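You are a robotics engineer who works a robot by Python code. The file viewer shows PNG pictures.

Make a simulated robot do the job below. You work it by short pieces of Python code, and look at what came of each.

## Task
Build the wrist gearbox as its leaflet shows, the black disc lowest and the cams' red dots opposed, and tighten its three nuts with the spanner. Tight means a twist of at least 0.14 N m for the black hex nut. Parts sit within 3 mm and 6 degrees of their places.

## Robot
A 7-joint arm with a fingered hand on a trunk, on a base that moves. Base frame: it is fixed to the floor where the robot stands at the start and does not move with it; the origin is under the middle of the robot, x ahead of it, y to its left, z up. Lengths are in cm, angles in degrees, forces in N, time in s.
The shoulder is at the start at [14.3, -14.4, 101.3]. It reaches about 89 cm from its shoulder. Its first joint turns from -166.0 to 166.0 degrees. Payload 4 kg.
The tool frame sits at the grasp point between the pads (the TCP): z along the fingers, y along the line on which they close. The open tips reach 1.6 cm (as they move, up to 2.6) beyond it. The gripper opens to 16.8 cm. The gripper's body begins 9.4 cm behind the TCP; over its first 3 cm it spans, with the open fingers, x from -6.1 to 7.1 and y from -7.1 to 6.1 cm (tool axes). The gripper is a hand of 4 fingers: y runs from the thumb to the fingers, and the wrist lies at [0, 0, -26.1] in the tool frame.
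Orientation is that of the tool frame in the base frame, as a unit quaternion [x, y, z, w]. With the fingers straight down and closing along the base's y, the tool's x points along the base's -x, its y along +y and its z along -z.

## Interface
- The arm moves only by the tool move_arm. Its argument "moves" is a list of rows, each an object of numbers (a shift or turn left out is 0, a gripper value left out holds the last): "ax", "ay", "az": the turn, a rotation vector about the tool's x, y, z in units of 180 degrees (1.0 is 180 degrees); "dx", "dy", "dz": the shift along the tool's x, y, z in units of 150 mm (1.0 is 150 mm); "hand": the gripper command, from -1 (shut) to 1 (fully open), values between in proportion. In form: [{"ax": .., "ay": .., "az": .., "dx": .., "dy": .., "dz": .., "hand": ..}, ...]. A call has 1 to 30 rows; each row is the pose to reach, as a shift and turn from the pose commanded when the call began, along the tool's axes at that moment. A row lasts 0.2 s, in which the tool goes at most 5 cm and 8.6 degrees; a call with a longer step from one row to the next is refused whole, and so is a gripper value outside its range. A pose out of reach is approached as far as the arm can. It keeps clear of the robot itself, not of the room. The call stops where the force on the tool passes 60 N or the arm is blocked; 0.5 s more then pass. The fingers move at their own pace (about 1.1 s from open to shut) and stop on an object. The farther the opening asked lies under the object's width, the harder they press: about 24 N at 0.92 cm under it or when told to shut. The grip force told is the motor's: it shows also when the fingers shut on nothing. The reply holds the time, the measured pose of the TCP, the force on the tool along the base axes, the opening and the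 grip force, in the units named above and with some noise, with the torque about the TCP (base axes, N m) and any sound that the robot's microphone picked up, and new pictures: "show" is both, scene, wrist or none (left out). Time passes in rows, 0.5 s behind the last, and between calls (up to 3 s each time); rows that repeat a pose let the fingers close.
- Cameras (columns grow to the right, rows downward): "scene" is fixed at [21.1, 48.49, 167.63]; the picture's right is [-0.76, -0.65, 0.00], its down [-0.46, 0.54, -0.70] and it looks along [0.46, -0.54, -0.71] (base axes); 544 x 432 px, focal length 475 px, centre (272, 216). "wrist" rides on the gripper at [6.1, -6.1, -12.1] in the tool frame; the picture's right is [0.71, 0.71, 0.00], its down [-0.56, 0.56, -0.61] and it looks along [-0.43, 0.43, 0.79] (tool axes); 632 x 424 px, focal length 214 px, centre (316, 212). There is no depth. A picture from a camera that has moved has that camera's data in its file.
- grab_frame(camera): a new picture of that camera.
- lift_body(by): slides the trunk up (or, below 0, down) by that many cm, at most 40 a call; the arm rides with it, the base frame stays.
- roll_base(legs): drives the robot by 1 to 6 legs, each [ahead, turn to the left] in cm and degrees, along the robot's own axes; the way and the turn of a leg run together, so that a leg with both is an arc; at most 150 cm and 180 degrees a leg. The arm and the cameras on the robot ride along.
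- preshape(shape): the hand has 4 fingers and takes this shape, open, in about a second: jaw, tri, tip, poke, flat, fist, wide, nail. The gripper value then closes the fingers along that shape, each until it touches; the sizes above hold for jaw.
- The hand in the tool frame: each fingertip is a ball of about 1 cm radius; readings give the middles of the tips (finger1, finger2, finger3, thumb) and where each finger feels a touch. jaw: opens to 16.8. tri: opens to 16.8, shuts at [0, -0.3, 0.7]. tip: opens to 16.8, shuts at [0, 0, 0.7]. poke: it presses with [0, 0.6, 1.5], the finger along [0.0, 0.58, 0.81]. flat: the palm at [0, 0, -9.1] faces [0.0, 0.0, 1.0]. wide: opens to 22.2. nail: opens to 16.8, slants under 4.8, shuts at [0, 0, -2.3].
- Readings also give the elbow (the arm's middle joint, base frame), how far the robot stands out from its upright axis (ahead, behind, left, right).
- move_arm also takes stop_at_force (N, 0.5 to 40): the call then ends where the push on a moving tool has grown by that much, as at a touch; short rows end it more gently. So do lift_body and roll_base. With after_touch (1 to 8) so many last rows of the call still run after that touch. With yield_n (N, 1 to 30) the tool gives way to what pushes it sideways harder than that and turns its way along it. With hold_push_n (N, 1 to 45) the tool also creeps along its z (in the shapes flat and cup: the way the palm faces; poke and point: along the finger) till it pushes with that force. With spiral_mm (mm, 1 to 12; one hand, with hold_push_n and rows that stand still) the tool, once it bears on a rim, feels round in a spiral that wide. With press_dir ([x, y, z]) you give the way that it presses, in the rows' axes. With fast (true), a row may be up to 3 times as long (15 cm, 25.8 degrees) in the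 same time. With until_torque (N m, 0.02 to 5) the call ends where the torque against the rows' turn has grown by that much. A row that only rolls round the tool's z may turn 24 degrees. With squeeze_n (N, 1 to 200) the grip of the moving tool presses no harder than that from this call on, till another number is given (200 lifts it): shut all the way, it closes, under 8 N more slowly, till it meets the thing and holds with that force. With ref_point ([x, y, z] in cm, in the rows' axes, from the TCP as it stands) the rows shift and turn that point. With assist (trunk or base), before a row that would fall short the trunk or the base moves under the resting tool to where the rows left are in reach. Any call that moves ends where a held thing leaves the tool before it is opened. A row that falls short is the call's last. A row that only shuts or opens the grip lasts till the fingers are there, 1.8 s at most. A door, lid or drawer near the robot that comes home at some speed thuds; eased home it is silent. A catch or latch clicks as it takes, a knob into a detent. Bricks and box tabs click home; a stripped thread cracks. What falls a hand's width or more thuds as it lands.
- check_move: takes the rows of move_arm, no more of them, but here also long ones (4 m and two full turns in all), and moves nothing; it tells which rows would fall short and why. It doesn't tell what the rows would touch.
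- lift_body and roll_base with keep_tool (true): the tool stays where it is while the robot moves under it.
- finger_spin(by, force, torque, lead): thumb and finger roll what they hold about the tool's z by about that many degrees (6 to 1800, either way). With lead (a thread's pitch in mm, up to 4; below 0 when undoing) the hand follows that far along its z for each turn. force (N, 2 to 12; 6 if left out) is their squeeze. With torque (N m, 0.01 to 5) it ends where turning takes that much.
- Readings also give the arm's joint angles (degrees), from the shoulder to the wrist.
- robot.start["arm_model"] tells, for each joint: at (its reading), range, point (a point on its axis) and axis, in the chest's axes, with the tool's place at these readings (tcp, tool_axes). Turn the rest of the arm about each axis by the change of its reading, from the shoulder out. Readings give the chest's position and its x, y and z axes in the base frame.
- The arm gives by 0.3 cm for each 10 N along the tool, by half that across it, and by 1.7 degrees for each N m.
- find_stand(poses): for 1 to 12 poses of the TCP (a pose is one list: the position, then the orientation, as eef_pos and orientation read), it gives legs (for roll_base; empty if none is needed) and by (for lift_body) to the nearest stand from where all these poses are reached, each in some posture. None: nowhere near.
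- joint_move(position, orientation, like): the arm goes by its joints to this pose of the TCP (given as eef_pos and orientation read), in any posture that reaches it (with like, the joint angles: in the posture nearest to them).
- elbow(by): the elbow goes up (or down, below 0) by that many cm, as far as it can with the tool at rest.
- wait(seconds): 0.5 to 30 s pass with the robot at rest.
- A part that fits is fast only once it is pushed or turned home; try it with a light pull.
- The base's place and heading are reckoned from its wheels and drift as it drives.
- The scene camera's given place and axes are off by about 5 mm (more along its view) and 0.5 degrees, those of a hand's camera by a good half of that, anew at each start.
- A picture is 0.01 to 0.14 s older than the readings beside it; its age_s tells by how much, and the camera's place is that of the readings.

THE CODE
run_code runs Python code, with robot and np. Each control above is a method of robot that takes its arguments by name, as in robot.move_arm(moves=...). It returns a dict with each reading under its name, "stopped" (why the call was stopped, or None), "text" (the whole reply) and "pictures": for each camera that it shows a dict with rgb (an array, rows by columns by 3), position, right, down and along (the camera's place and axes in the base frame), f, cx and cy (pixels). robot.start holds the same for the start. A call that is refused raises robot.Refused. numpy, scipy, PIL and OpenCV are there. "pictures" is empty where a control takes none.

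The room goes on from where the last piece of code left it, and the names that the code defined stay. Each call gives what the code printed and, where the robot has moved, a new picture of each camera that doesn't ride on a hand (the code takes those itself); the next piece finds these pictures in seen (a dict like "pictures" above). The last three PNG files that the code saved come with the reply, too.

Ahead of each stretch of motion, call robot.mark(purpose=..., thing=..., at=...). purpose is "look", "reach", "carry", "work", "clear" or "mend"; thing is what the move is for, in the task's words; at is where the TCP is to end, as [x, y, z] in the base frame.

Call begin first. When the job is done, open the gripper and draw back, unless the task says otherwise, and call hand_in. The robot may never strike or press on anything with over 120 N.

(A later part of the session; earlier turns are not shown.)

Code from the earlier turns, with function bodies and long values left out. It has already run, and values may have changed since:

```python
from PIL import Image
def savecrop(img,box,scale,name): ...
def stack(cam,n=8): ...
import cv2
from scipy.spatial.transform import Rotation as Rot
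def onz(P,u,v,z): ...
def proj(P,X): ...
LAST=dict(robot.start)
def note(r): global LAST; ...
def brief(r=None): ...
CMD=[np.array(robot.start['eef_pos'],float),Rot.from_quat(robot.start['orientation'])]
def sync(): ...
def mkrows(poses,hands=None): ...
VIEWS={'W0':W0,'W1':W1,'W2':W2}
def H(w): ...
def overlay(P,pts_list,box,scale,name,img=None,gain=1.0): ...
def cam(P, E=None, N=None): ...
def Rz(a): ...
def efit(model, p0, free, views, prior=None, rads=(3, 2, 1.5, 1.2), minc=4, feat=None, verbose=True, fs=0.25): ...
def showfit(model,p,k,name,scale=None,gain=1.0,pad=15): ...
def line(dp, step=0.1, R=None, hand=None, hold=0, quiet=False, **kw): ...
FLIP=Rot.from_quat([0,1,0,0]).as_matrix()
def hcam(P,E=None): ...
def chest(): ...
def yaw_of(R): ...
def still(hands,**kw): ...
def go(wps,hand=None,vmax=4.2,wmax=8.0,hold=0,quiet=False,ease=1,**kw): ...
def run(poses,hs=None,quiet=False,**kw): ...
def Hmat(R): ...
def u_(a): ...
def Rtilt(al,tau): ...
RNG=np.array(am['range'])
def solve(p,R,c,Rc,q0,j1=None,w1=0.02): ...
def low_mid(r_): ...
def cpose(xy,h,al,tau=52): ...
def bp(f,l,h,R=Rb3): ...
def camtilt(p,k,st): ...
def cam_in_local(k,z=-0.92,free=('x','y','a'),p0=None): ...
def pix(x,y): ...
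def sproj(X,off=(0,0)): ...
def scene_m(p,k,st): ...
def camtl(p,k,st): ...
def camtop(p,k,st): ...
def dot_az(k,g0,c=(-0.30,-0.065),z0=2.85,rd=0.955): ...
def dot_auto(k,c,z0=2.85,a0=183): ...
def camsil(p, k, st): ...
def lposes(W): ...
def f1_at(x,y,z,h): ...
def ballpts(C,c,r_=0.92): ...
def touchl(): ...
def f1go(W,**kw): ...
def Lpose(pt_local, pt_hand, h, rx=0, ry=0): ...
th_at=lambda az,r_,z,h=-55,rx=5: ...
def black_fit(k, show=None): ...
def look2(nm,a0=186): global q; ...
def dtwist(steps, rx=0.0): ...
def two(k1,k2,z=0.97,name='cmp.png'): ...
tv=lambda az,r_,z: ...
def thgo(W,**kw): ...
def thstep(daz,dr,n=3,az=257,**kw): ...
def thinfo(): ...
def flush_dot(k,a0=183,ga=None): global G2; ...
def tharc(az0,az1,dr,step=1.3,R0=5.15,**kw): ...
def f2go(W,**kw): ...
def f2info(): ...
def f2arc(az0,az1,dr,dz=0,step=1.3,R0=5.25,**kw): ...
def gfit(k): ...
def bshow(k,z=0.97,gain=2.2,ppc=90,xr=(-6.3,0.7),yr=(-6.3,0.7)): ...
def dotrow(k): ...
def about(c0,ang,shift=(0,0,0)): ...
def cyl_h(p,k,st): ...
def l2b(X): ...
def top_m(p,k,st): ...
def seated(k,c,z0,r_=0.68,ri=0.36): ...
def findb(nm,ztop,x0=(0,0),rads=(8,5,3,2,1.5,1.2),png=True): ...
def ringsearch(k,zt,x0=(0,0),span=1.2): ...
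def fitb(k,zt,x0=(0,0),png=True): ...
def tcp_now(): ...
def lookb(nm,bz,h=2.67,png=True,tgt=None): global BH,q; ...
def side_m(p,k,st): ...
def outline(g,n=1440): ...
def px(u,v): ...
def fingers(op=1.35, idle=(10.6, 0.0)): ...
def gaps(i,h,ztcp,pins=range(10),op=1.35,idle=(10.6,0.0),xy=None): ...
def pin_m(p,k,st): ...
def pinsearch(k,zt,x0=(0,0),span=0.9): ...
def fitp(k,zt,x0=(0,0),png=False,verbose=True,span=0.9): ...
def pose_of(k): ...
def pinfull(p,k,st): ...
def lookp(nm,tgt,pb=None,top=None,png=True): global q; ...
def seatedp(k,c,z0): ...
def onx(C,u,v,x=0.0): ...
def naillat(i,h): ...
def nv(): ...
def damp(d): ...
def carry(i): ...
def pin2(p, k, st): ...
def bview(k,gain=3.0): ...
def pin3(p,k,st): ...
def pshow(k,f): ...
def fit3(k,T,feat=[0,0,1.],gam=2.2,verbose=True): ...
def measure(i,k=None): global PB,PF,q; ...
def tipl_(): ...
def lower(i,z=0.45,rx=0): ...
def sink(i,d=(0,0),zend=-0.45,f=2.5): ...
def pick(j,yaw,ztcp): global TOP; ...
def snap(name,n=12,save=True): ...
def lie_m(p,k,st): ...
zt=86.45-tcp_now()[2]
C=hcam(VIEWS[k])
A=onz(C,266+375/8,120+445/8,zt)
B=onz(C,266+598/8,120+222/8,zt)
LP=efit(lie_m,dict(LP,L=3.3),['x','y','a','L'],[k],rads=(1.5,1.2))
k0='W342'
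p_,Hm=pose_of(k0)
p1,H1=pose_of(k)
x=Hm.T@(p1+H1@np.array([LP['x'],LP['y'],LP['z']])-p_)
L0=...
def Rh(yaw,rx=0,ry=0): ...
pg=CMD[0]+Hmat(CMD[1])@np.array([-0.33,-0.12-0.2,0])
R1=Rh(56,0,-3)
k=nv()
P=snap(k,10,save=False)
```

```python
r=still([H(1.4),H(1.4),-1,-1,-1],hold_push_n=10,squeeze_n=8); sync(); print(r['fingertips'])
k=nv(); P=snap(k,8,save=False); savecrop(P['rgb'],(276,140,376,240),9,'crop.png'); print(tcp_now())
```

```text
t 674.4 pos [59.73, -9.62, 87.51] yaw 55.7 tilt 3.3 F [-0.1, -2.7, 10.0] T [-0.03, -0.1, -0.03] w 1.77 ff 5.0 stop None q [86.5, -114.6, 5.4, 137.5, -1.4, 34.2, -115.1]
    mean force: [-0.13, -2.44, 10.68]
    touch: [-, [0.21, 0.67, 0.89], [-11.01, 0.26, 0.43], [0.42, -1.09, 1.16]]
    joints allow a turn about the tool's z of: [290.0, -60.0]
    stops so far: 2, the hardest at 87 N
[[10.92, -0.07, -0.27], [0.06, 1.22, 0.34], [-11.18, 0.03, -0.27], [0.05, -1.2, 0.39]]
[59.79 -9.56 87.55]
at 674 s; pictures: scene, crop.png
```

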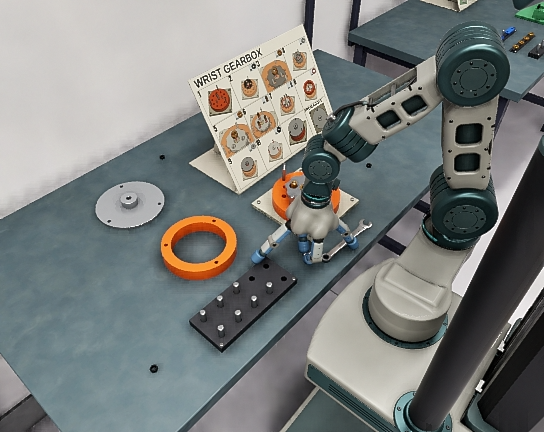

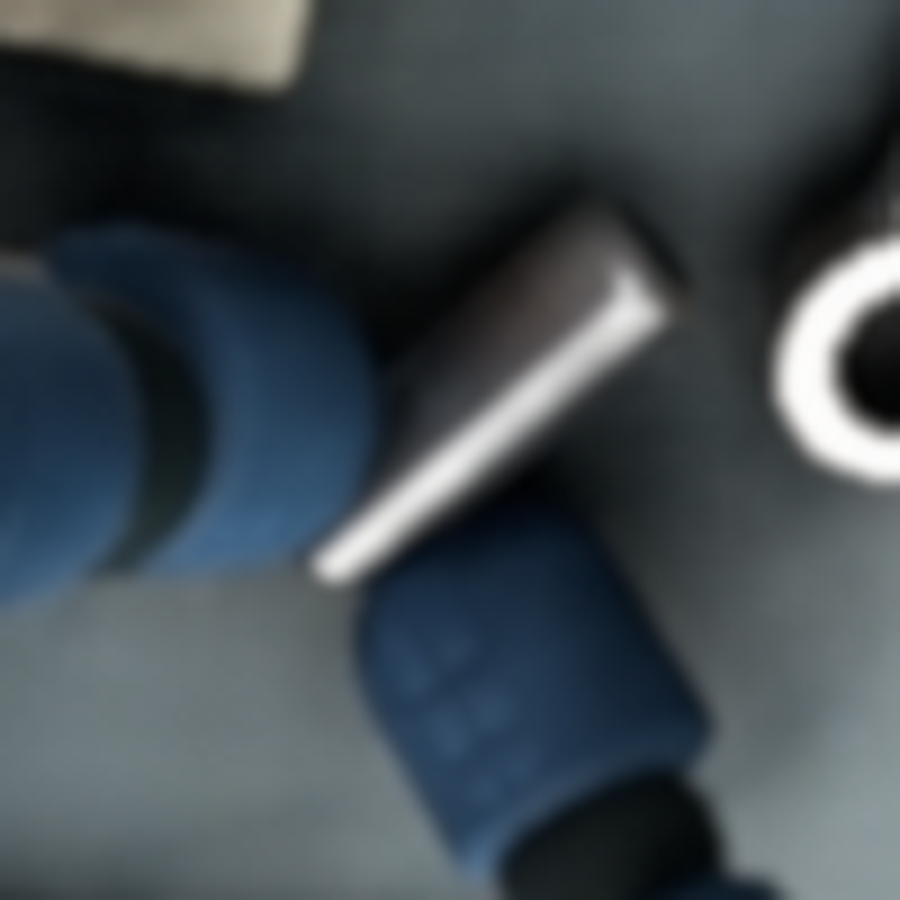

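```python
p0=CMD[0].copy(); R0_=CMD[1]
r=run([(p0+[0,0,z],R0_) for z in (0.1,0.3,0.6,0.9,1.2)],[-1]*5,squeeze_n=3)
k=nv(); P=snap(k,4,save=False); savecrop(P['rgb'],(276,140,376,240),9,'crop.png'); print(tcp_now())
```

```text
t 676.0 pos [59.81, -9.52, 88.14] yaw 56.0 tilt 3.1 F [-0.5, -0.5, -1.4] T [-0.01, 0.02, -0.02] w 1.68 ff 3.1 stop stopped in row 5: the held thing left the tool; the commanded pose is now the measured one q [86.1, -114.1, 4.4, 137.1, -1.7, 35.7, -115.2]
    joints allow a turn about the tool's z of: [290.0, -60.0]
    stops so far: 2, the hardest at 87 N
    stopped in row 5: the held thing left the tool; the commanded pose is now the measured one
   tips [[11.06, -0.05, -0.2], [0.02, 1.32, 0.39], [-11.09, -0.01, -0.24], [-0.04, -1.4, 0.49]]
[59.78 -9.53 88.12]
at 676 s; pictures: scene, crop.png
```

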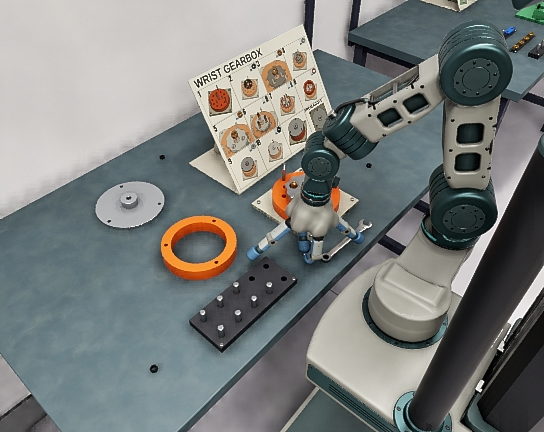

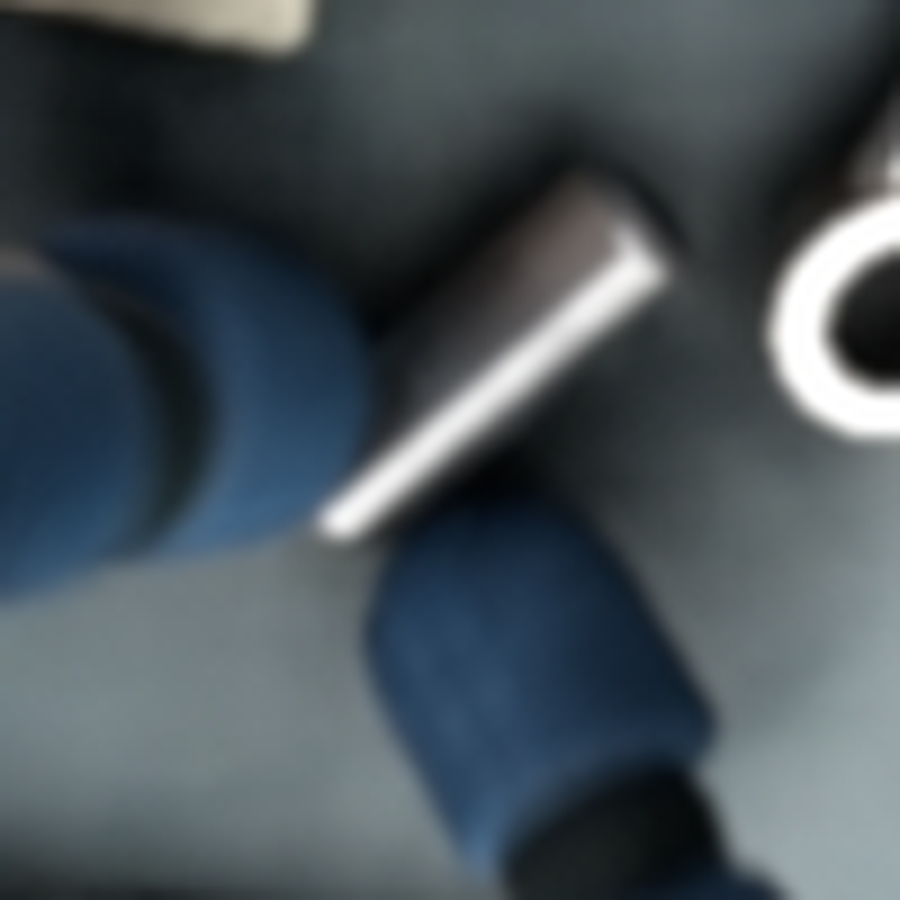

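```python
print(RNG.T)
c_,Rc_=chest()
def reach(p,R,tag=''):
    out=[]
    for j1 in (-100,-60,-20,20,50,80,110):
        try:
            w=np.asarray(p)-26.1*R.as_matrix()[:,2]; sh=c_+Rc_@np.array([6+16.6*np.cos(np.radians(j1)),-16.6*np.sin(np.radians(j1)),0]); az=np.degrees(np.arctan2(*(w-sh)[[1,0]]))
            best=None
            for j7 in (-120,0,120):
                qq,e=solve(np.array(p,float),R,c_,Rc_,np.array([j1,np.clip(-az-j1,-125,125),10,120,0,40,j7],float),j1=j1,w1=0.05)
                if best is None or e<best[1]: best=(qq,e)
            if best[1]<0.1: out.append(best[0].round(0).astype(int).tolist())
        except Exception as ex: pass
    print(tag,out)
for tag,p,al,tau in (('corner 135',(66.3,-2.9,88.05),135,50),('rack y 90',(61.3,-3,88.05),90,50),('bench 239',(59.5,-9.4,86.9),239,52),('bench 270',(59,-9.3,86.9),270,52),('bench 180',(68,-7.5,86.9),180,52),('bench 0',(77,-7.3,86.9),0,52)):
    R=Rtilt(al,tau); reach(np.array(p)-R.apply(low_mid(1.8)),R,tag)
C=cam(VIEWS['W343']); print('edge',onz(C,745/2,480/2,85.95).round(2),onz(C,975/2,5/2,85.95).round(2),'rack',onz(C,660/2,476/2,87.55).round(2),onz(C,510/2,460/2,87.55).round(2),'ring end',onz(C,733/2,303/2,86.6).round(2))
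```

```text
[[-164. -135.  -84.    2.  -84. -115. -172.]
 [ 164.  135.  118.  147.   84.  115.  172.]]
corner 135 [[-20, 56, 33, 118, -34, 76, -5], [20, 0, 30, 128, -45, 61, 15], [50, -43, 38, 114, -59, 55, 36], [80, -78, 57, 79, -81, 57, 67]]
rack y 90 [[-60, 130, 38, 113, -53, 69, 21], [-20, 93, 21, 143, -30, 61, -6], [80, -66, 24, 145, -51, 16, 46], [110, -98, 34, 122, -55, 22, 58]]
bench 239 [[-100, 93, 49, 99, 67, 49, -142], [-60, 48, 32, 134, 50, 43, -116], [20, -70, 28, 133, 18, 70, -66], [50, -103, 39, 110, 27, 82, -74]]
bench 270 [[-100, 85, 33, 133, 54, 22, -136], [20, -95, 25, 140, 23, 64, -74], [50, -123, 37, 118, 40, 72, -93]]
bench 180 [[-20, 25, 42, 105, 31, 84, -78], [20, -21, 41, 107, -24, 84, -19]]
bench 0 [[-67, 127, 27, 147, -46, -20, 71], [80, -132, 28, 141, 42, -20, -168]]
edge [51.62 -1.84 85.95] [ 51.69 -21.16  85.95] rack [56.8  -2.87 87.55] [64.16 -2.67 87.55] ring end [ 55.81 -11.78  86.6 ]
at 676 s; pictures: none, as the robot has not moved
```

```python
robot.mark(purpose='mend',thing='pin',at=[58.6,-7.6,87.75])
p0=CMD[0].copy()
r=run([(np.array([p0[0],p0[1],z]),Rh(53,0,-3.5)) for z in (88.0,87.8,87.72)],[H(2.0)]*3,squeeze_n=200,quiet=True)
r=run([(CMD[0].copy(),CMD[1])]*2,[-1,-1],squeeze_n=8)
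k=nv(); P=snap(k,4,save=False); savecrop(P['rgb'],(276,140,376,240),6,'crop0.png')
p0=CMD[0].copy(); p1=np.array([58.7,-7.7,p0[2]])
r=run([(p0+(p1-p0)*min(1,s*1.3),Rh(53-26*s,0,-3.5)) for s in (0.1,0.25,0.42,0.6,0.77,0.92,1)],[-1]*7)
k=nv(); P=snap(k,4,save=False); savecrop(P['rgb'],(276,140,376,240),6,'crop.png'); print(tcp_now())
```

```text
t 678.4 pos [59.75, -9.77, 87.75] yaw 53.1 tilt 3.6 F [0.2, 0.0, 5.2] T [-0.04, -0.05, -0.03] w 0.43 ff 5.6 stop None q [86.6, -114.5, 4.5, 137.7, -1.6, 34.4, -112.6]
    mean force: [0.19, -0.34, 2.3]
    touch: [-, [0.23, 0.9, 1.39], -, [0.31, -0.93, 1.4]]
    joints allow a turn about the tool's z of: [20.0, -60.0]
    stops so far: 2, the hardest at 87 N
   tips [[12.4, 0.04, -1.24], [0.05, 1.27, 0.72], [-12.36, -0.01, -1.3], [-0.02, -1.19, 0.78]]
t 680.0 pos [58.78, -8.03, 87.79] yaw 34.9 tilt 3.8 F [0.7, -0.6, 2.9] T [-0.02, 0.02, -0.03] w 0.59 ff 4.9 stop None q [86.8, -120.5, 4.5, 137.9, 0.3, 33.9, -89.6]
    touch: [-, [0.13, 0.57, 1.08], -, [0.15, -0.7, 0.96]]
    out of reach, approached as far as the arm can: row 6 (row 6: the arm would meet the robot's body; short by 0.2 cm and 6.0 degrees)
    joints allow a turn about the tool's z of: [10.0, -80.0]
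    stops so far: 2, the hardest at 87 N
   tips [[10.92, -0.02, -0.13], [-0.01, 1.09, 0.62], [-10.82, 0.0, -0.08], [-0.09, -1.21, 0.61]]
[58.8  -8.   87.78]
at 680 s; pictures: scene, crop0.png, crop.png
```

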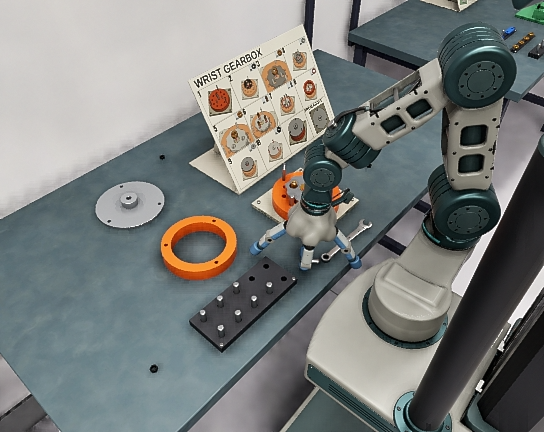

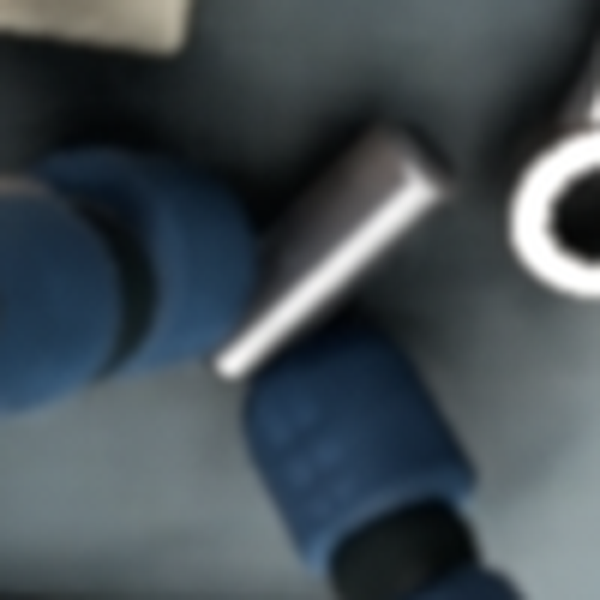

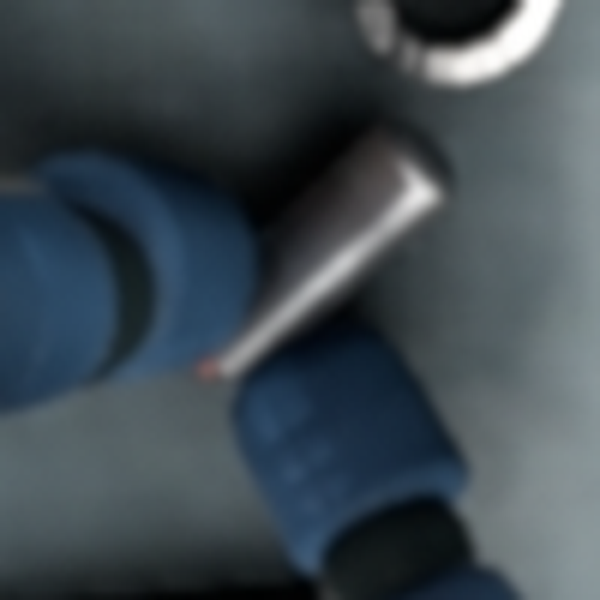

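```python
p0=CMD[0].copy(); R0_=CMD[1]
r=run([(p0+[-0.02,-0.02,0.4],R0_),(p0+[-0.08,-0.06,0.9],R0_)],[-1]*2)
k=nv(); P=snap(k,2,save=False); savecrop(P['rgb'],(276,140,376,240),6,'crop.png'); print(tcp_now())
```

```text
t 681.1 pos [59.0, -8.03, 88.54] yaw 35.2 tilt 3.7 F [0.4, 0.1, 0.3] T [-0.02, -0.02, 0.05] w 0.0 ff 7.2 stop stopped in row 2: the held thing left the tool; the commanded pose is now the measured one q [86.7, -120.4, 3.0, 137.5, 0.2, 35.8, -89.8]
    joints allow a turn about the tool's z of: [0.0, -80.0]
    stops so far: 2, the hardest at 87 N
    stopped in row 2: the held thing left the tool; the commanded pose is now the measured one
   tips [[12.43, 0.02, -1.33], [-0.02, 0.75, 0.75], [-12.3, 0.04, -1.27], [0.02, -0.78, 0.73]]
[58.86 -7.96 88.52]
at 681 s; pictures: scene, crop.png
```

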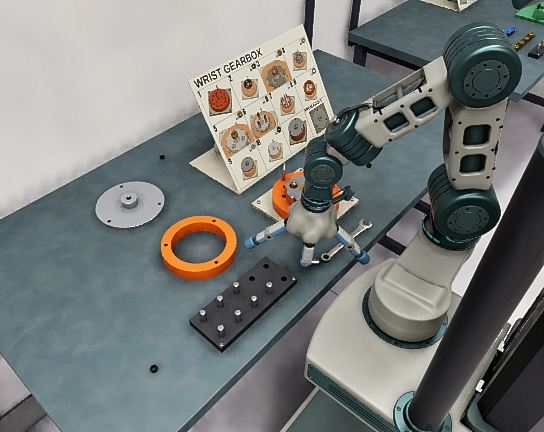

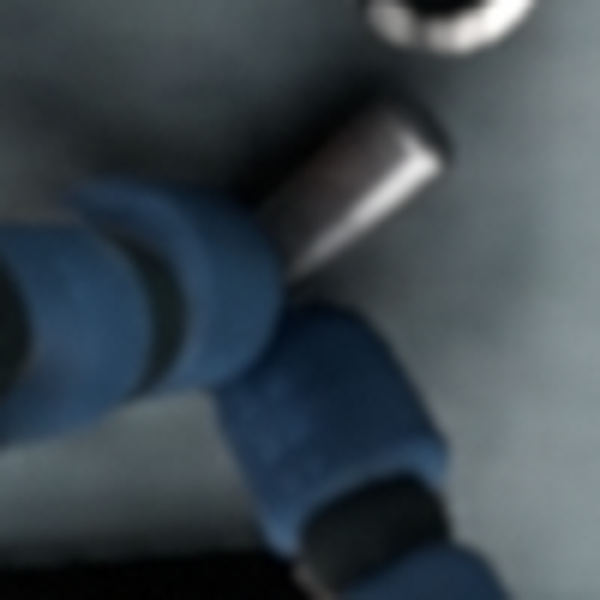

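```python
r=go([(np.array([58.9,-8.0,93.0]),Rh(38,0,-5))],hand=H(3),vmax=3,squeeze_n=200,quiet=True)
r=note(robot.preshape(shape='nail')); brief(r); print(r['fingertips'])
k=nv(); P=snap(k,10); print(tcp_now())
for yw,ty in ((38,-8),(40,-7),(42,-6)):
    print(robot.check_move(moves=mkrows([(np.array([58.8,-8.0,84.6]),Rh(yw,0,ty))]))['text'])
```

```text
t 683.1 pos [58.83, -8.03, 92.98] yaw 37.8 tilt 4.9 F [0.4, 0.1, -0.5] T [0.0, -0.02, 0.02] w 16.67 ff 0.0 stop None q [86.4, -119.9, -5.0, 135.7, -0.2, 44.4, -92.5]
    stops so far: 2, the hardest at 87 N
[[12.43, 0.02, -1.33], [-0.04, 9.02, 0.68], [-12.43, -0.02, -1.17], [0.04, -9.03, 0.69]]
[58.84 -7.98 92.97]
every row is in reach
fingertips at the last pose, as now bent (base frame): [[48.7, -15.7, 84.2], [53.1, -0.8, 83.9], [68.1, -0.6, 87.6], [64.2, -15.1, 84.0]]
every row is in reach
fingertips at the last pose, as now bent (base frame): [[49.0, -16.0, 84.4], [52.8, -1.0, 83.9], [67.9, -0.2, 87.4], [64.5, -14.9, 84.0]]
every row is in reach
fingertips at the last pose, as now bent (base frame): [[49.3, -16.3, 84.6], [52.6, -1.2, 83.9], [67.7, 0.1, 87.1], [64.7, -14.7, 84.0]]
at 683 s; pictures: scene, wrist.png
```

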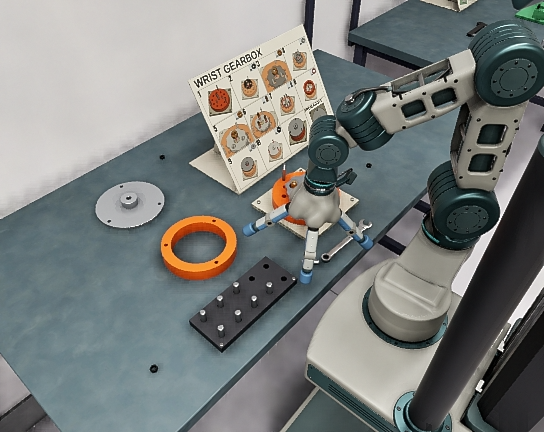

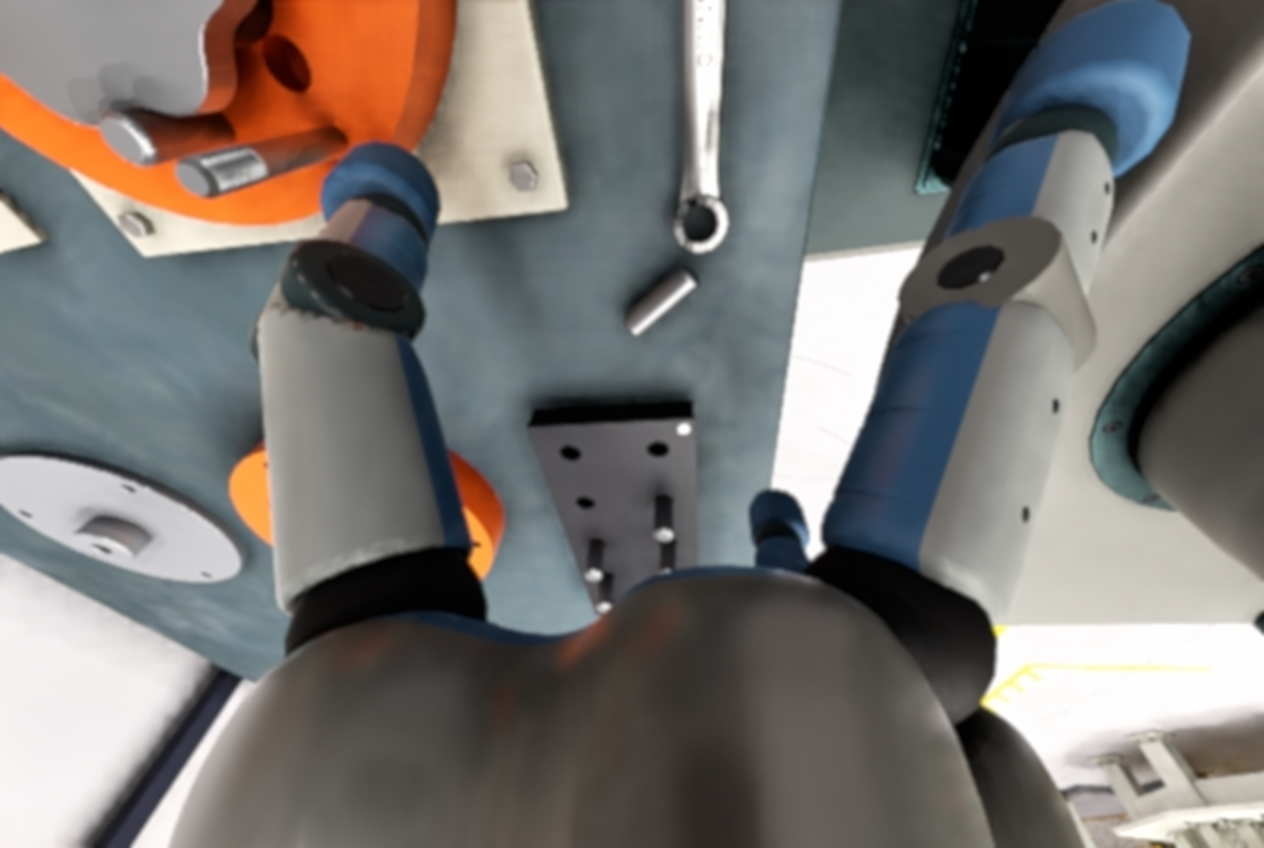

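```python
def lie_fit(k,A_px,B_px,z=86.45,png=True):
    p_,Hm=pose_of(k); C=hcam(VIEWS[k]); Cw=dict(C,position=p_+Hm@C['position'],right=Hm@C['right'],down=Hm@C['down'],along=Hm@C['along'])
    A=Hm.T@(onz(Cw,*A_px,z)-p_); B=Hm.T@(onz(Cw,*B_px,z)-p_); d=A-B
    f=efit(lie_m,dict(x=A[0],y=A[1],z=A[2],a=np.degrees(np.arctan2(d[1],d[0])),e=np.degrees(np.arcsin(d[2]/np.linalg.norm(d))),L=3.37,r=0.5),['x','y','a'],[k],rads=(2,1.5,1.2))
    if png: showfit(lie_m,f,k,'fit.png',pad=12)
    E=p_+Hm@np.array([f['x'],f['y'],f['z']]); a=Hm@(u_(f['a'])*np.cos(np.radians(f['e']))+[0,0,np.sin(np.radians(f['e']))]); az=np.degrees(np.arctan2(a[1],a[0])); print('end',E.round(2),'az %.1f'%az); return E,az,f
E,az,f=lie_fit(k,(631/2,326/2),(690/2,276/2))
NP=np.array([0,0.1,1.45])       # hand-frame point between the nails, on the bench
G=E-0.9*u_(az); G[2]=85.95; RN=Rh(az+1,0,-7.5); tcpN=G-Hmat(RN)@NP; print(tcpN)
r=run([(CMD[0].copy()+[0,0,-0.1*i],CMD[1]) for i in range(4)]+[(np.array([*tcpN[:2],z]),RN) for z in (91.2,89.2,87.6,87.0)],[H(2.4)]*8)
k=nv(); P=snap(k,10); print(tcp_now()); savecrop(P['rgb'],(256,130,386,260),7,'crop.png')
```

```text
x=0.028(0.010) y=0.016(0.020) a=-0.485(0.605) | n [32] rms 0.27
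end [59.31 -7.63 86.45] az 37.4
[58.8  -8.13 84.51]
t 687.3 pos [58.54, -8.18, 87.15] yaw 38.4 tilt 7.6 F [0.0, -0.3, 0.5] T [-0.02, -0.02, 0.01] w 2.47 ff 0.2 stop None q [88.9, -120.8, 3.5, 141.5, -0.8, 27.4, -94.4]
    joints allow a turn about the tool's z of: [0.0, -80.0]
    stops so far: 2, the hardest at 87 N
   tips [[12.43, 0.02, -1.33], [-0.01, 2.22, -2.43], [-12.34, 0.03, -1.3], [-0.03, -2.19, -2.29]]
[58.61 -8.17 87.08]
at 687 s; pictures: scene, fit.png, wrist.png, crop.png
```

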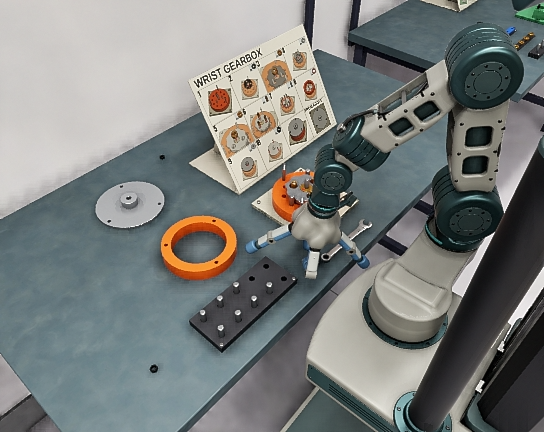

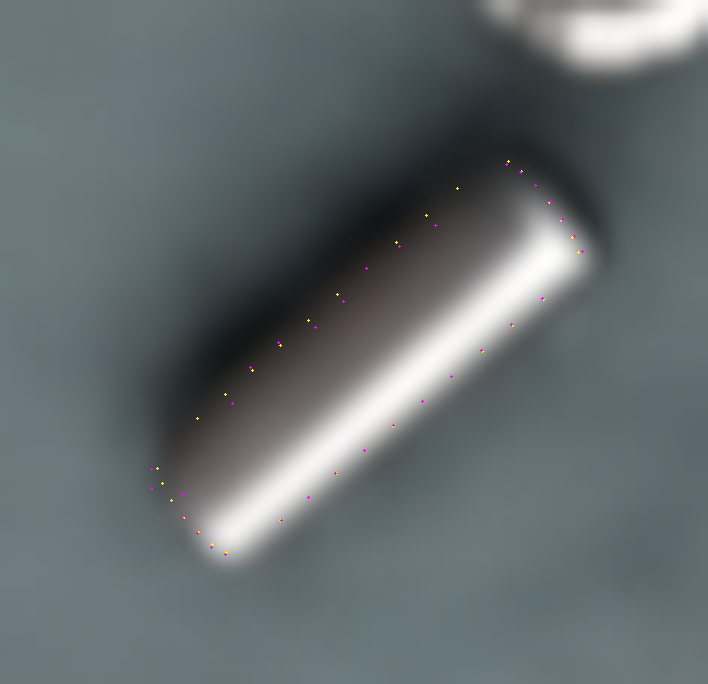

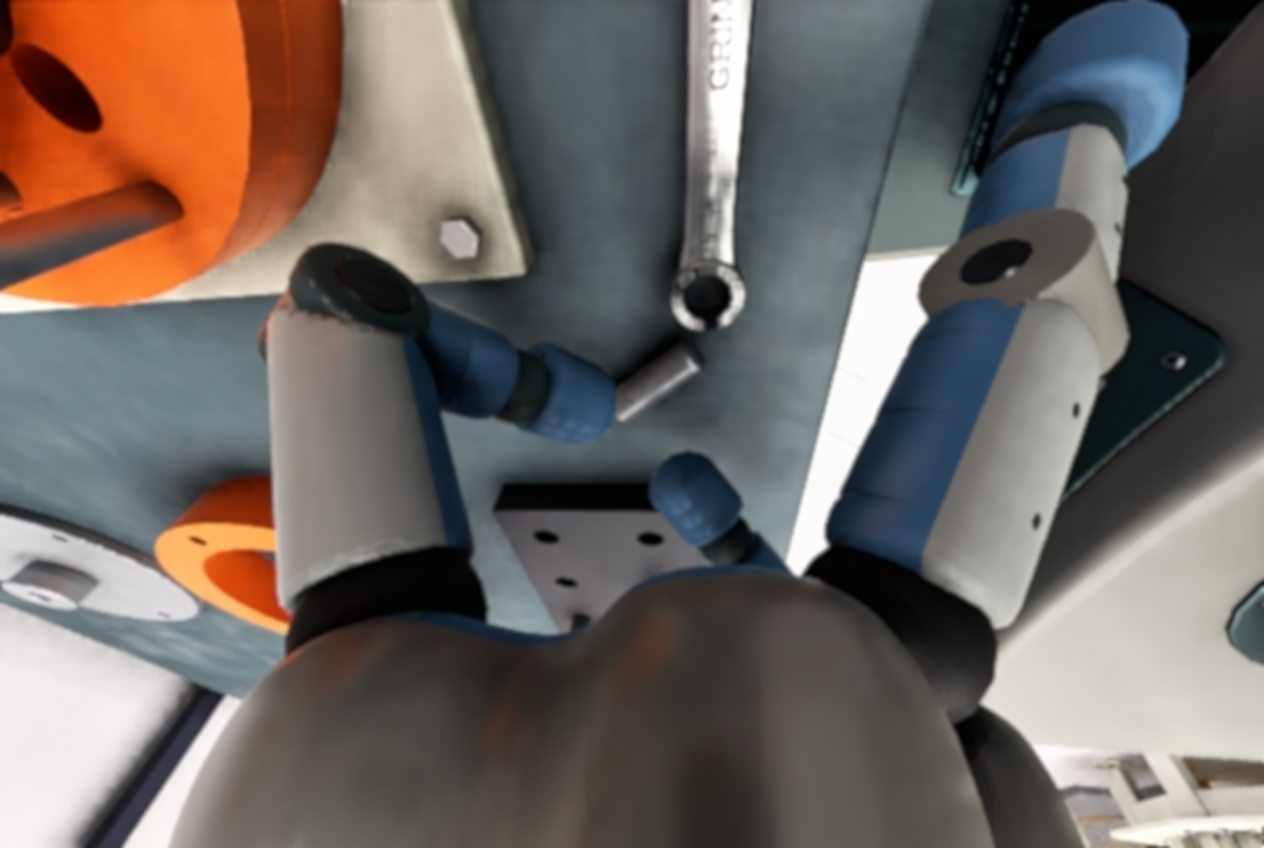

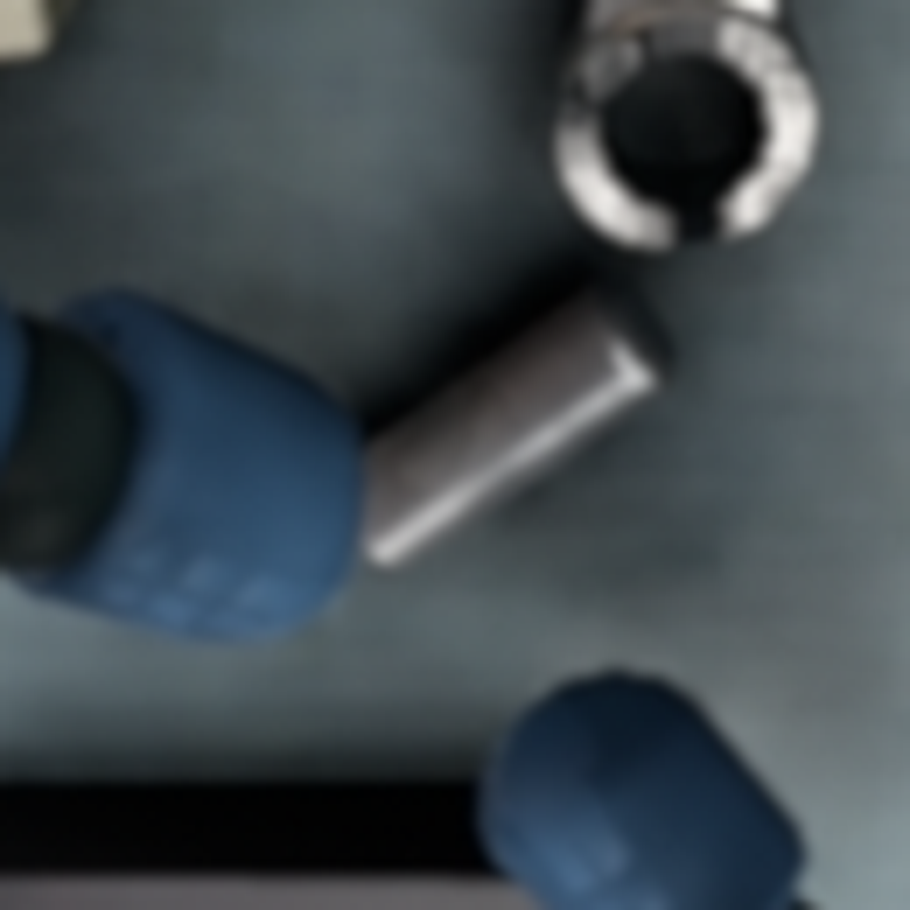

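```python
C=hcam(VIEWS[k]); print('thumb joint',onx(C,362/2,282/2,-0.9).round(2),'band',onx(C,527/2,388/2).round(2))
E,az,f=lie_fit(k,(256+372/7,130+528/7),(256+620/7,130+345/7),png=False)
G=E-0.9*u_(az); G[2]=85.95; tcpN=G-Hmat(RN)@NP; d=tcpN-tcp_now(); print(d)
p0=CMD[0].copy(); dd=np.array([*damp(d[:2]),0])
r=run([(p0+dd+[0,0,-z],CMD[1]) for z in (0.5,1.0,1.5,1.8,2.0,2.15,2.3,2.45,2.6,2.75,2.9)],None,stop_at_force=3)
k=nv(); P=snap(k,10,save=False); print(tcp_now()); savecrop(P['rgb'],(256,150,386,280),7,'crop.png')
```

```text
thumb joint [-0.9  -7.58  4.67] band [ 0.   -3.78  2.94]
x=0.958(0.010) y=0.380(0.024) a=1.955(0.799) | n [18] rms 0.29
end [59.19 -7.23 86.46] az 40.4
[ 0.11  0.4  -2.57]
t 689.8 pos [58.65, -7.88, 84.69] yaw 38.3 tilt 7.7 F [-0.1, -0.1, 1.5] T [-0.04, 0.0, -0.01] w 2.43 ff 0.0 stop stopped in row 10: the force on the tool changed by as much as was asked; the commanded pose now lies on the row's line, as far along as the tool got q [87.5, -120.6, 8.2, 142.6, -0.6, 21.6, -93.3]
    touch: [-, [0.65, 1.71, -1.35], -, [0.59, -1.74, -1.4]]
    joints allow a turn about the tool's z of: [0.0, -80.0]
    stops so far: 2, the hardest at 87 N
    stopped in row 10: the force on the tool changed by as much as was asked; the commanded pose now lies on the row's line, as far along as the tool got
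   tips [[12.43, 0.02, -1.33], [0.02, 2.07, -2.45], [-12.34, 0.03, -1.3], [-0.04, -2.14, -2.36]]
[58.67 -7.83 84.69]
at 690 s; pictures: scene, crop.png
```

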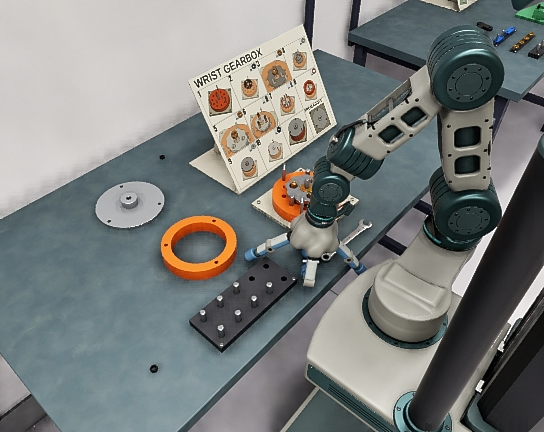

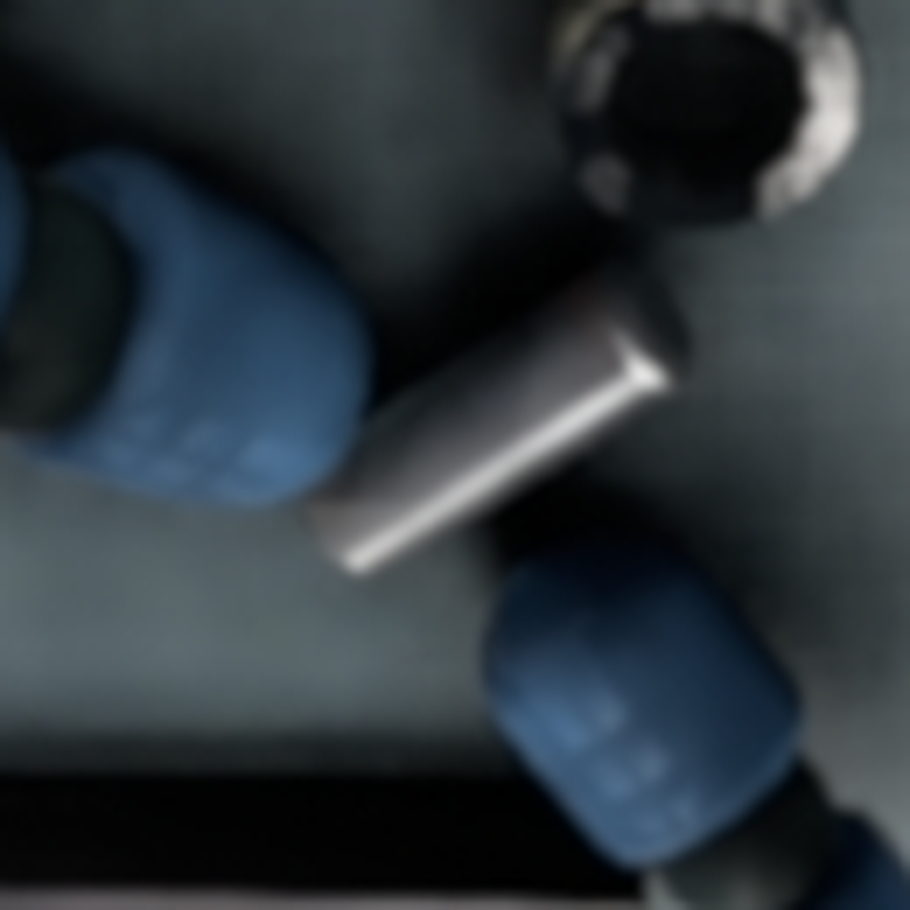

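```python
r=still([-1,-1],hold_push_n=3,squeeze_n=5); sync(); print(r['fingertips'])
k=nv(); P=snap(k,4,save=False); savecrop(P['rgb'],(256,150,386,280),6,'crop.png'); print(tcp_now())
```

```text
t 691.2 pos [58.58, -7.81, 84.69] yaw 38.3 tilt 7.8 F [-0.6, -0.5, 3.0] T [0.1, -0.15, -0.04] w 0.83 ff 4.5 stop None q [87.6, -120.6, 8.2, 142.8, -0.6, 21.3, -93.4]
    mean force: [-0.16, 0.2, 1.35]
    touch: [[9.18, -0.49, -2.58], [0.01, 0.46, -2.05], [-11.44, -0.02, 0.24], [0.02, -0.54, -2.08]]
    joints allow a turn about the tool's z of: [10.0, -80.0]
    stops so far: 2, the hardest at 87 N
[[11.35, -0.03, -0.5], [0.03, 1.23, -2.48], [-11.48, -0.02, -0.64], [0.05, -1.29, -2.33]]
[58.65 -7.79 84.72]
at 691 s; pictures: scene, crop.png
```

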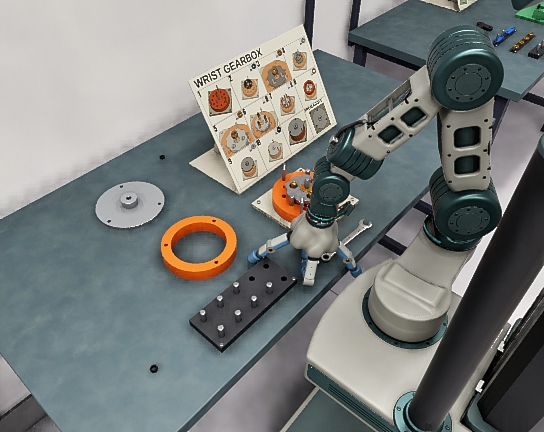

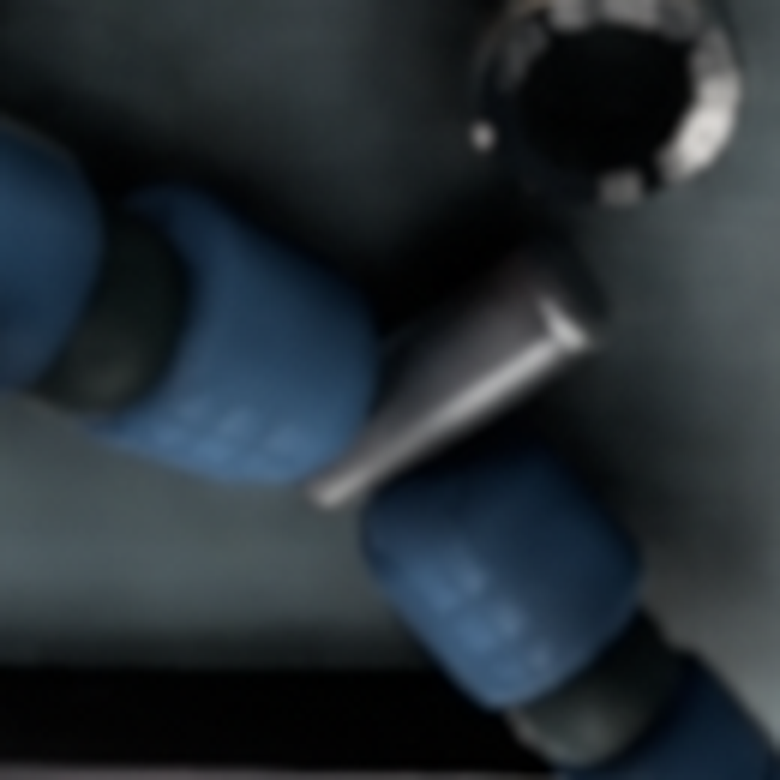

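```python
p0=CMD[0].copy(); R0_=CMD[1]
r=run([(p0+[-0.1,0,0.4],R0_),(p0+[-0.2,0,0.8],R0_)],[-1]*2)
ims=[]
for i in range(3):
    ims.append(robot.grab_frame(camera='wrist')['pictures']['wrist']['rgb'][150:280,256:386])
    if r['stopped']: break
    if i<2: r=note(robot.wait(seconds=0.6)); print(r['t'],r['grip_width'],r['finger_force'],r.get('touch'),r['fingertips'][1::2],r['stopped'])
Image.fromarray(np.hstack([cv2.resize(np.asarray(a,np.uint8),None,fx=4,fy=4,interpolation=cv2.INTER_CUBIC) for a in ims])).save('crop.png')
```

```text
t 692.5 pos [58.41, -7.86, 85.53] yaw 37.7 tilt 7.5 F [-1.6, -0.4, 2.4] T [-0.02, 0.02, -0.17] w 0.47 ff 5.0 stop stopped in row 2: the held thing left the tool; the commanded pose is now the measured one q [90.9, -123.1, 7.7, 141.0, -0.6, 23.7, -93.5]
    touch: [[9.07, -0.52, -1.73], [0.56, 0.32, -1.6], [-9.64, 0.45, -0.98], [0.64, -0.47, -1.47]]
    joints allow a turn about the tool's z of: [20.0, -80.0]
    stops so far: 2, the hardest at 87 N
    stopped in row 2: the held thing left the tool; the commanded pose is now the measured one
   tips [[10.7, 0.03, 0.07], [0.07, 1.02, -2.5], [-10.93, 0.02, -0.12], [-0.03, -1.07, -2.47]]
at 692 s; pictures: scene, crop.png
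```

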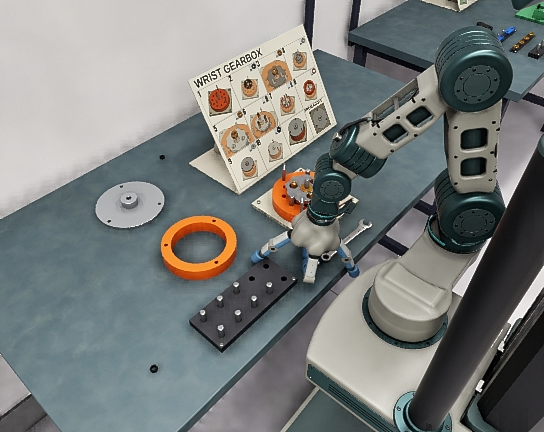

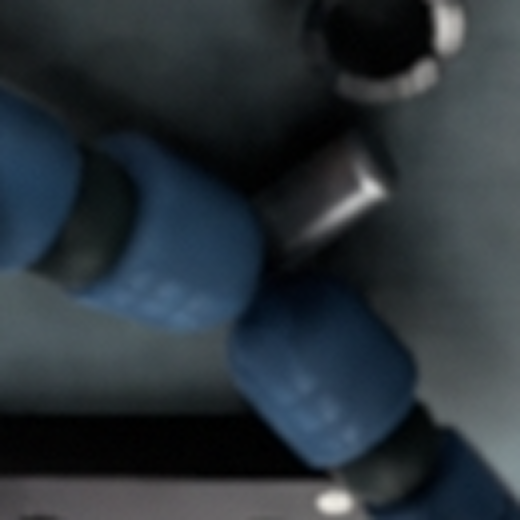

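```python
k=nv(); P=snap(k,8,save=False); S=stack('scene',6); savecrop(S['rgb'],(270,220,370,300),9,'scene_crop.png')
C=hcam(P); p_,Hm=pose_of(k); L=[]
# the pin as it lay, and as it would be with the gripped end 6 mm up
B=E-3.37*u_(az)
for dz in (0,0.6):
    e=np.degrees(np.arcsin(dz/3.37)); A=B+3.37*(u_(az)*np.cos(np.radians(e))+[0,0,np.sin(np.radians(e))]); a=Hm.T@(A-B)/3.37; x=Hm.T@(A-p_)
    L.append(proj(C,lie_m(dict(x=x[0],y=x[1],z=x[2],a=np.degrees(np.arctan2(a[1],a[0])),e=np.degrees(np.arcsin(a[2])),L=3.37,r=0.5),k,None)[1]))
overlay(C,L,(286,160,376,250),10,'crop.png',gain=1.6)
print([ (p_+Hm@(FLIP@np.array(t))).round(2) for t in LAST['touch']])
```

```text
[array([ 51.44, -13.89,  86.01]), array([57.62, -8.06, 87.  ]), array([65.61, -1.73, 87.72]), array([58.05, -8.72, 86.86])]
at 692 s; pictures: scene_crop.png, crop.png
```

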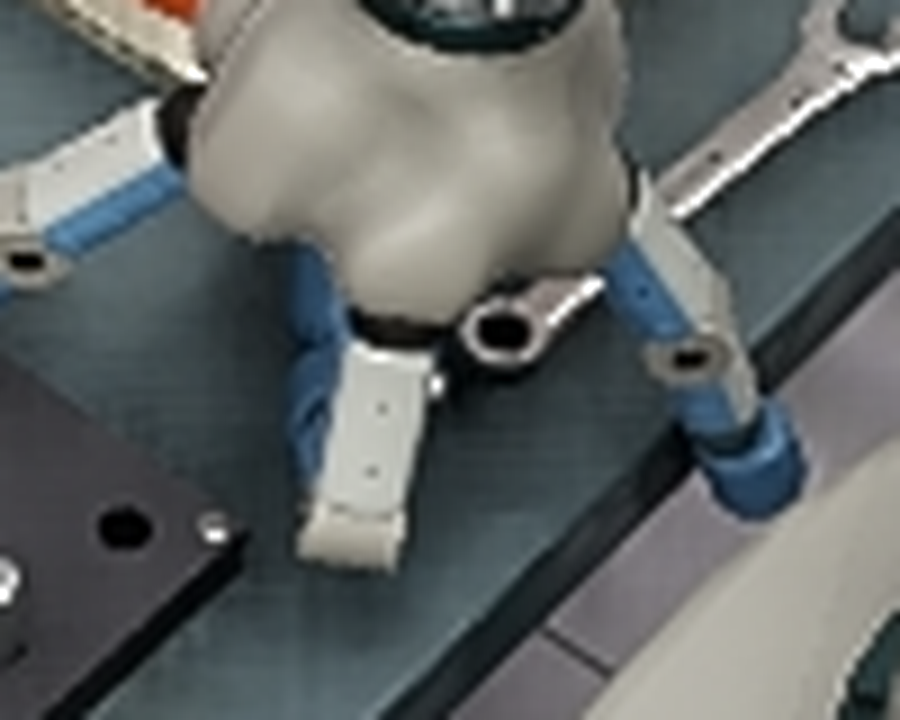

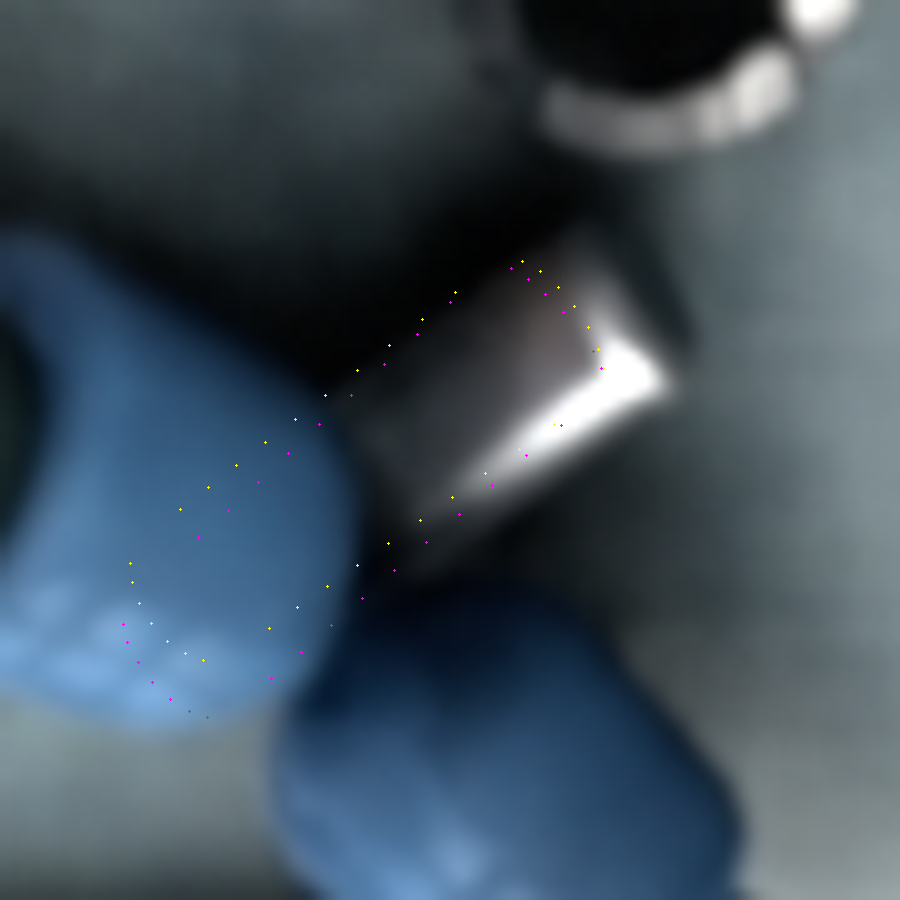

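```python
p0=CMD[0].copy(); R0_=CMD[1]
r=run([(p0+[-0.05,-0.03,0.35],R0_),(p0+[-0.12,-0.08,0.7],R0_)],[-1]*2)
k=nv(); P=snap(k,6,save=False); savecrop(P['rgb'],(286,150,376,240),9,'crop.png')
```

```text
t 693.5 pos [58.2, -7.97, 85.88] yaw 37.4 tilt 7.7 F [-0.5, 0.7, 3.4] T [-0.05, 0.1, -0.15] w 0.1 ff 5.2 stop stopped in row 2: the held thing left the tool; the commanded pose is now the measured one q [90.9, -123.1, 6.6, 141.1, -0.6, 24.6, -93.3]
    touch: [[8.89, -0.51, -1.34], -, [-9.73, 0.35, -0.54], -]
    joints allow a turn about the tool's z of: [190.0, -80.0]
    stops so far: 2, the hardest at 87 N
    stopped in row 2: the held thing left the tool; the commanded pose is now the measured one
   tips [[10.36, -0.02, 0.22], [0.04, 0.79, -2.5], [-10.66, 0.03, 0.0], [0.01, -0.82, -2.41]]
at 694 s; pictures: scene, crop.png
```

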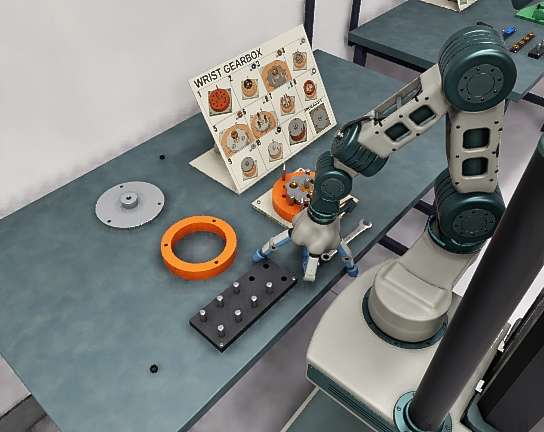

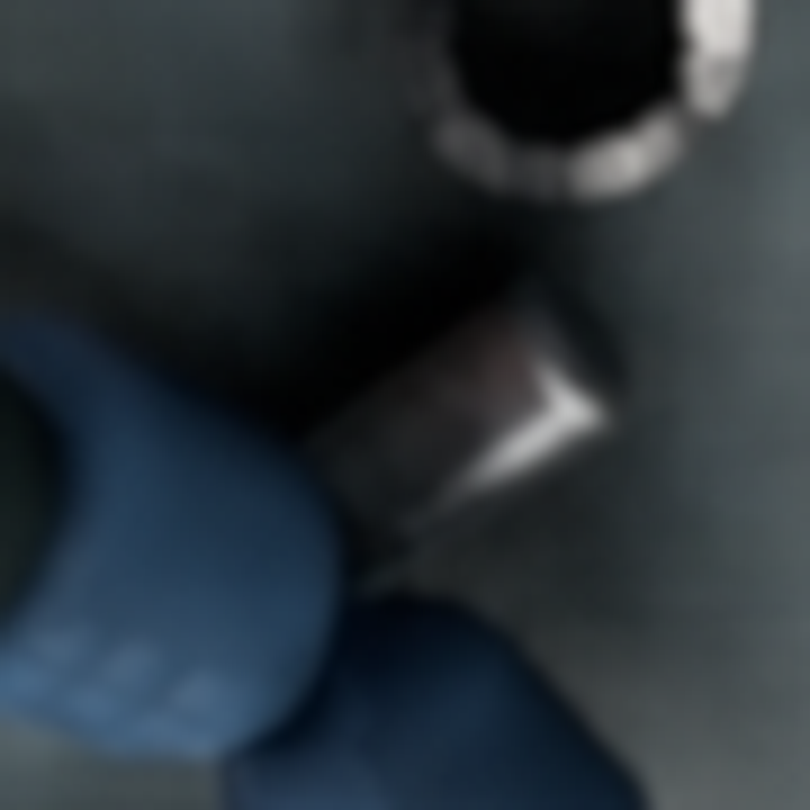

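```python
robot.mark(purpose='mend',thing='pin',at=[58.6,-7.9,87.75])
p0=CMD[0].copy(); R0_=CMD[1]
r=run([(p0+[0,0,0.05],R0_),(p0+[0,0,0.5],R0_),(p0+[0.2,0,2.5],R0_),(p0+[0.4,0,5.0],Rh(39,0,-4)),(np.array([58.7,-7.9,93.0]),Rh(40,0,-1))],[H(2.6)]*5,squeeze_n=200,quiet=True)
r=note(robot.preshape(shape='tip')); 
k=nv(); P=snap(k,10); print(tcp_now())
C=hcam(P); p_,Hm=pose_of(k); uA=proj(C,Hm.T@(E-0.3*u_(az)-p_)); uB=proj(C,Hm.T@(E-3.67*u_(az)-p_))
E,az,f=lie_fit(k,uA,uB)
```

```text
[58.97 -7.78 92.88]
x=-0.047(0.013) y=0.050(0.022) a=-0.709(0.611) | n [28] rms 0.29
end [59.01 -7.67 86.45] az 39.4
at 697 s; pictures: scene, wrist.png, fit.png
```

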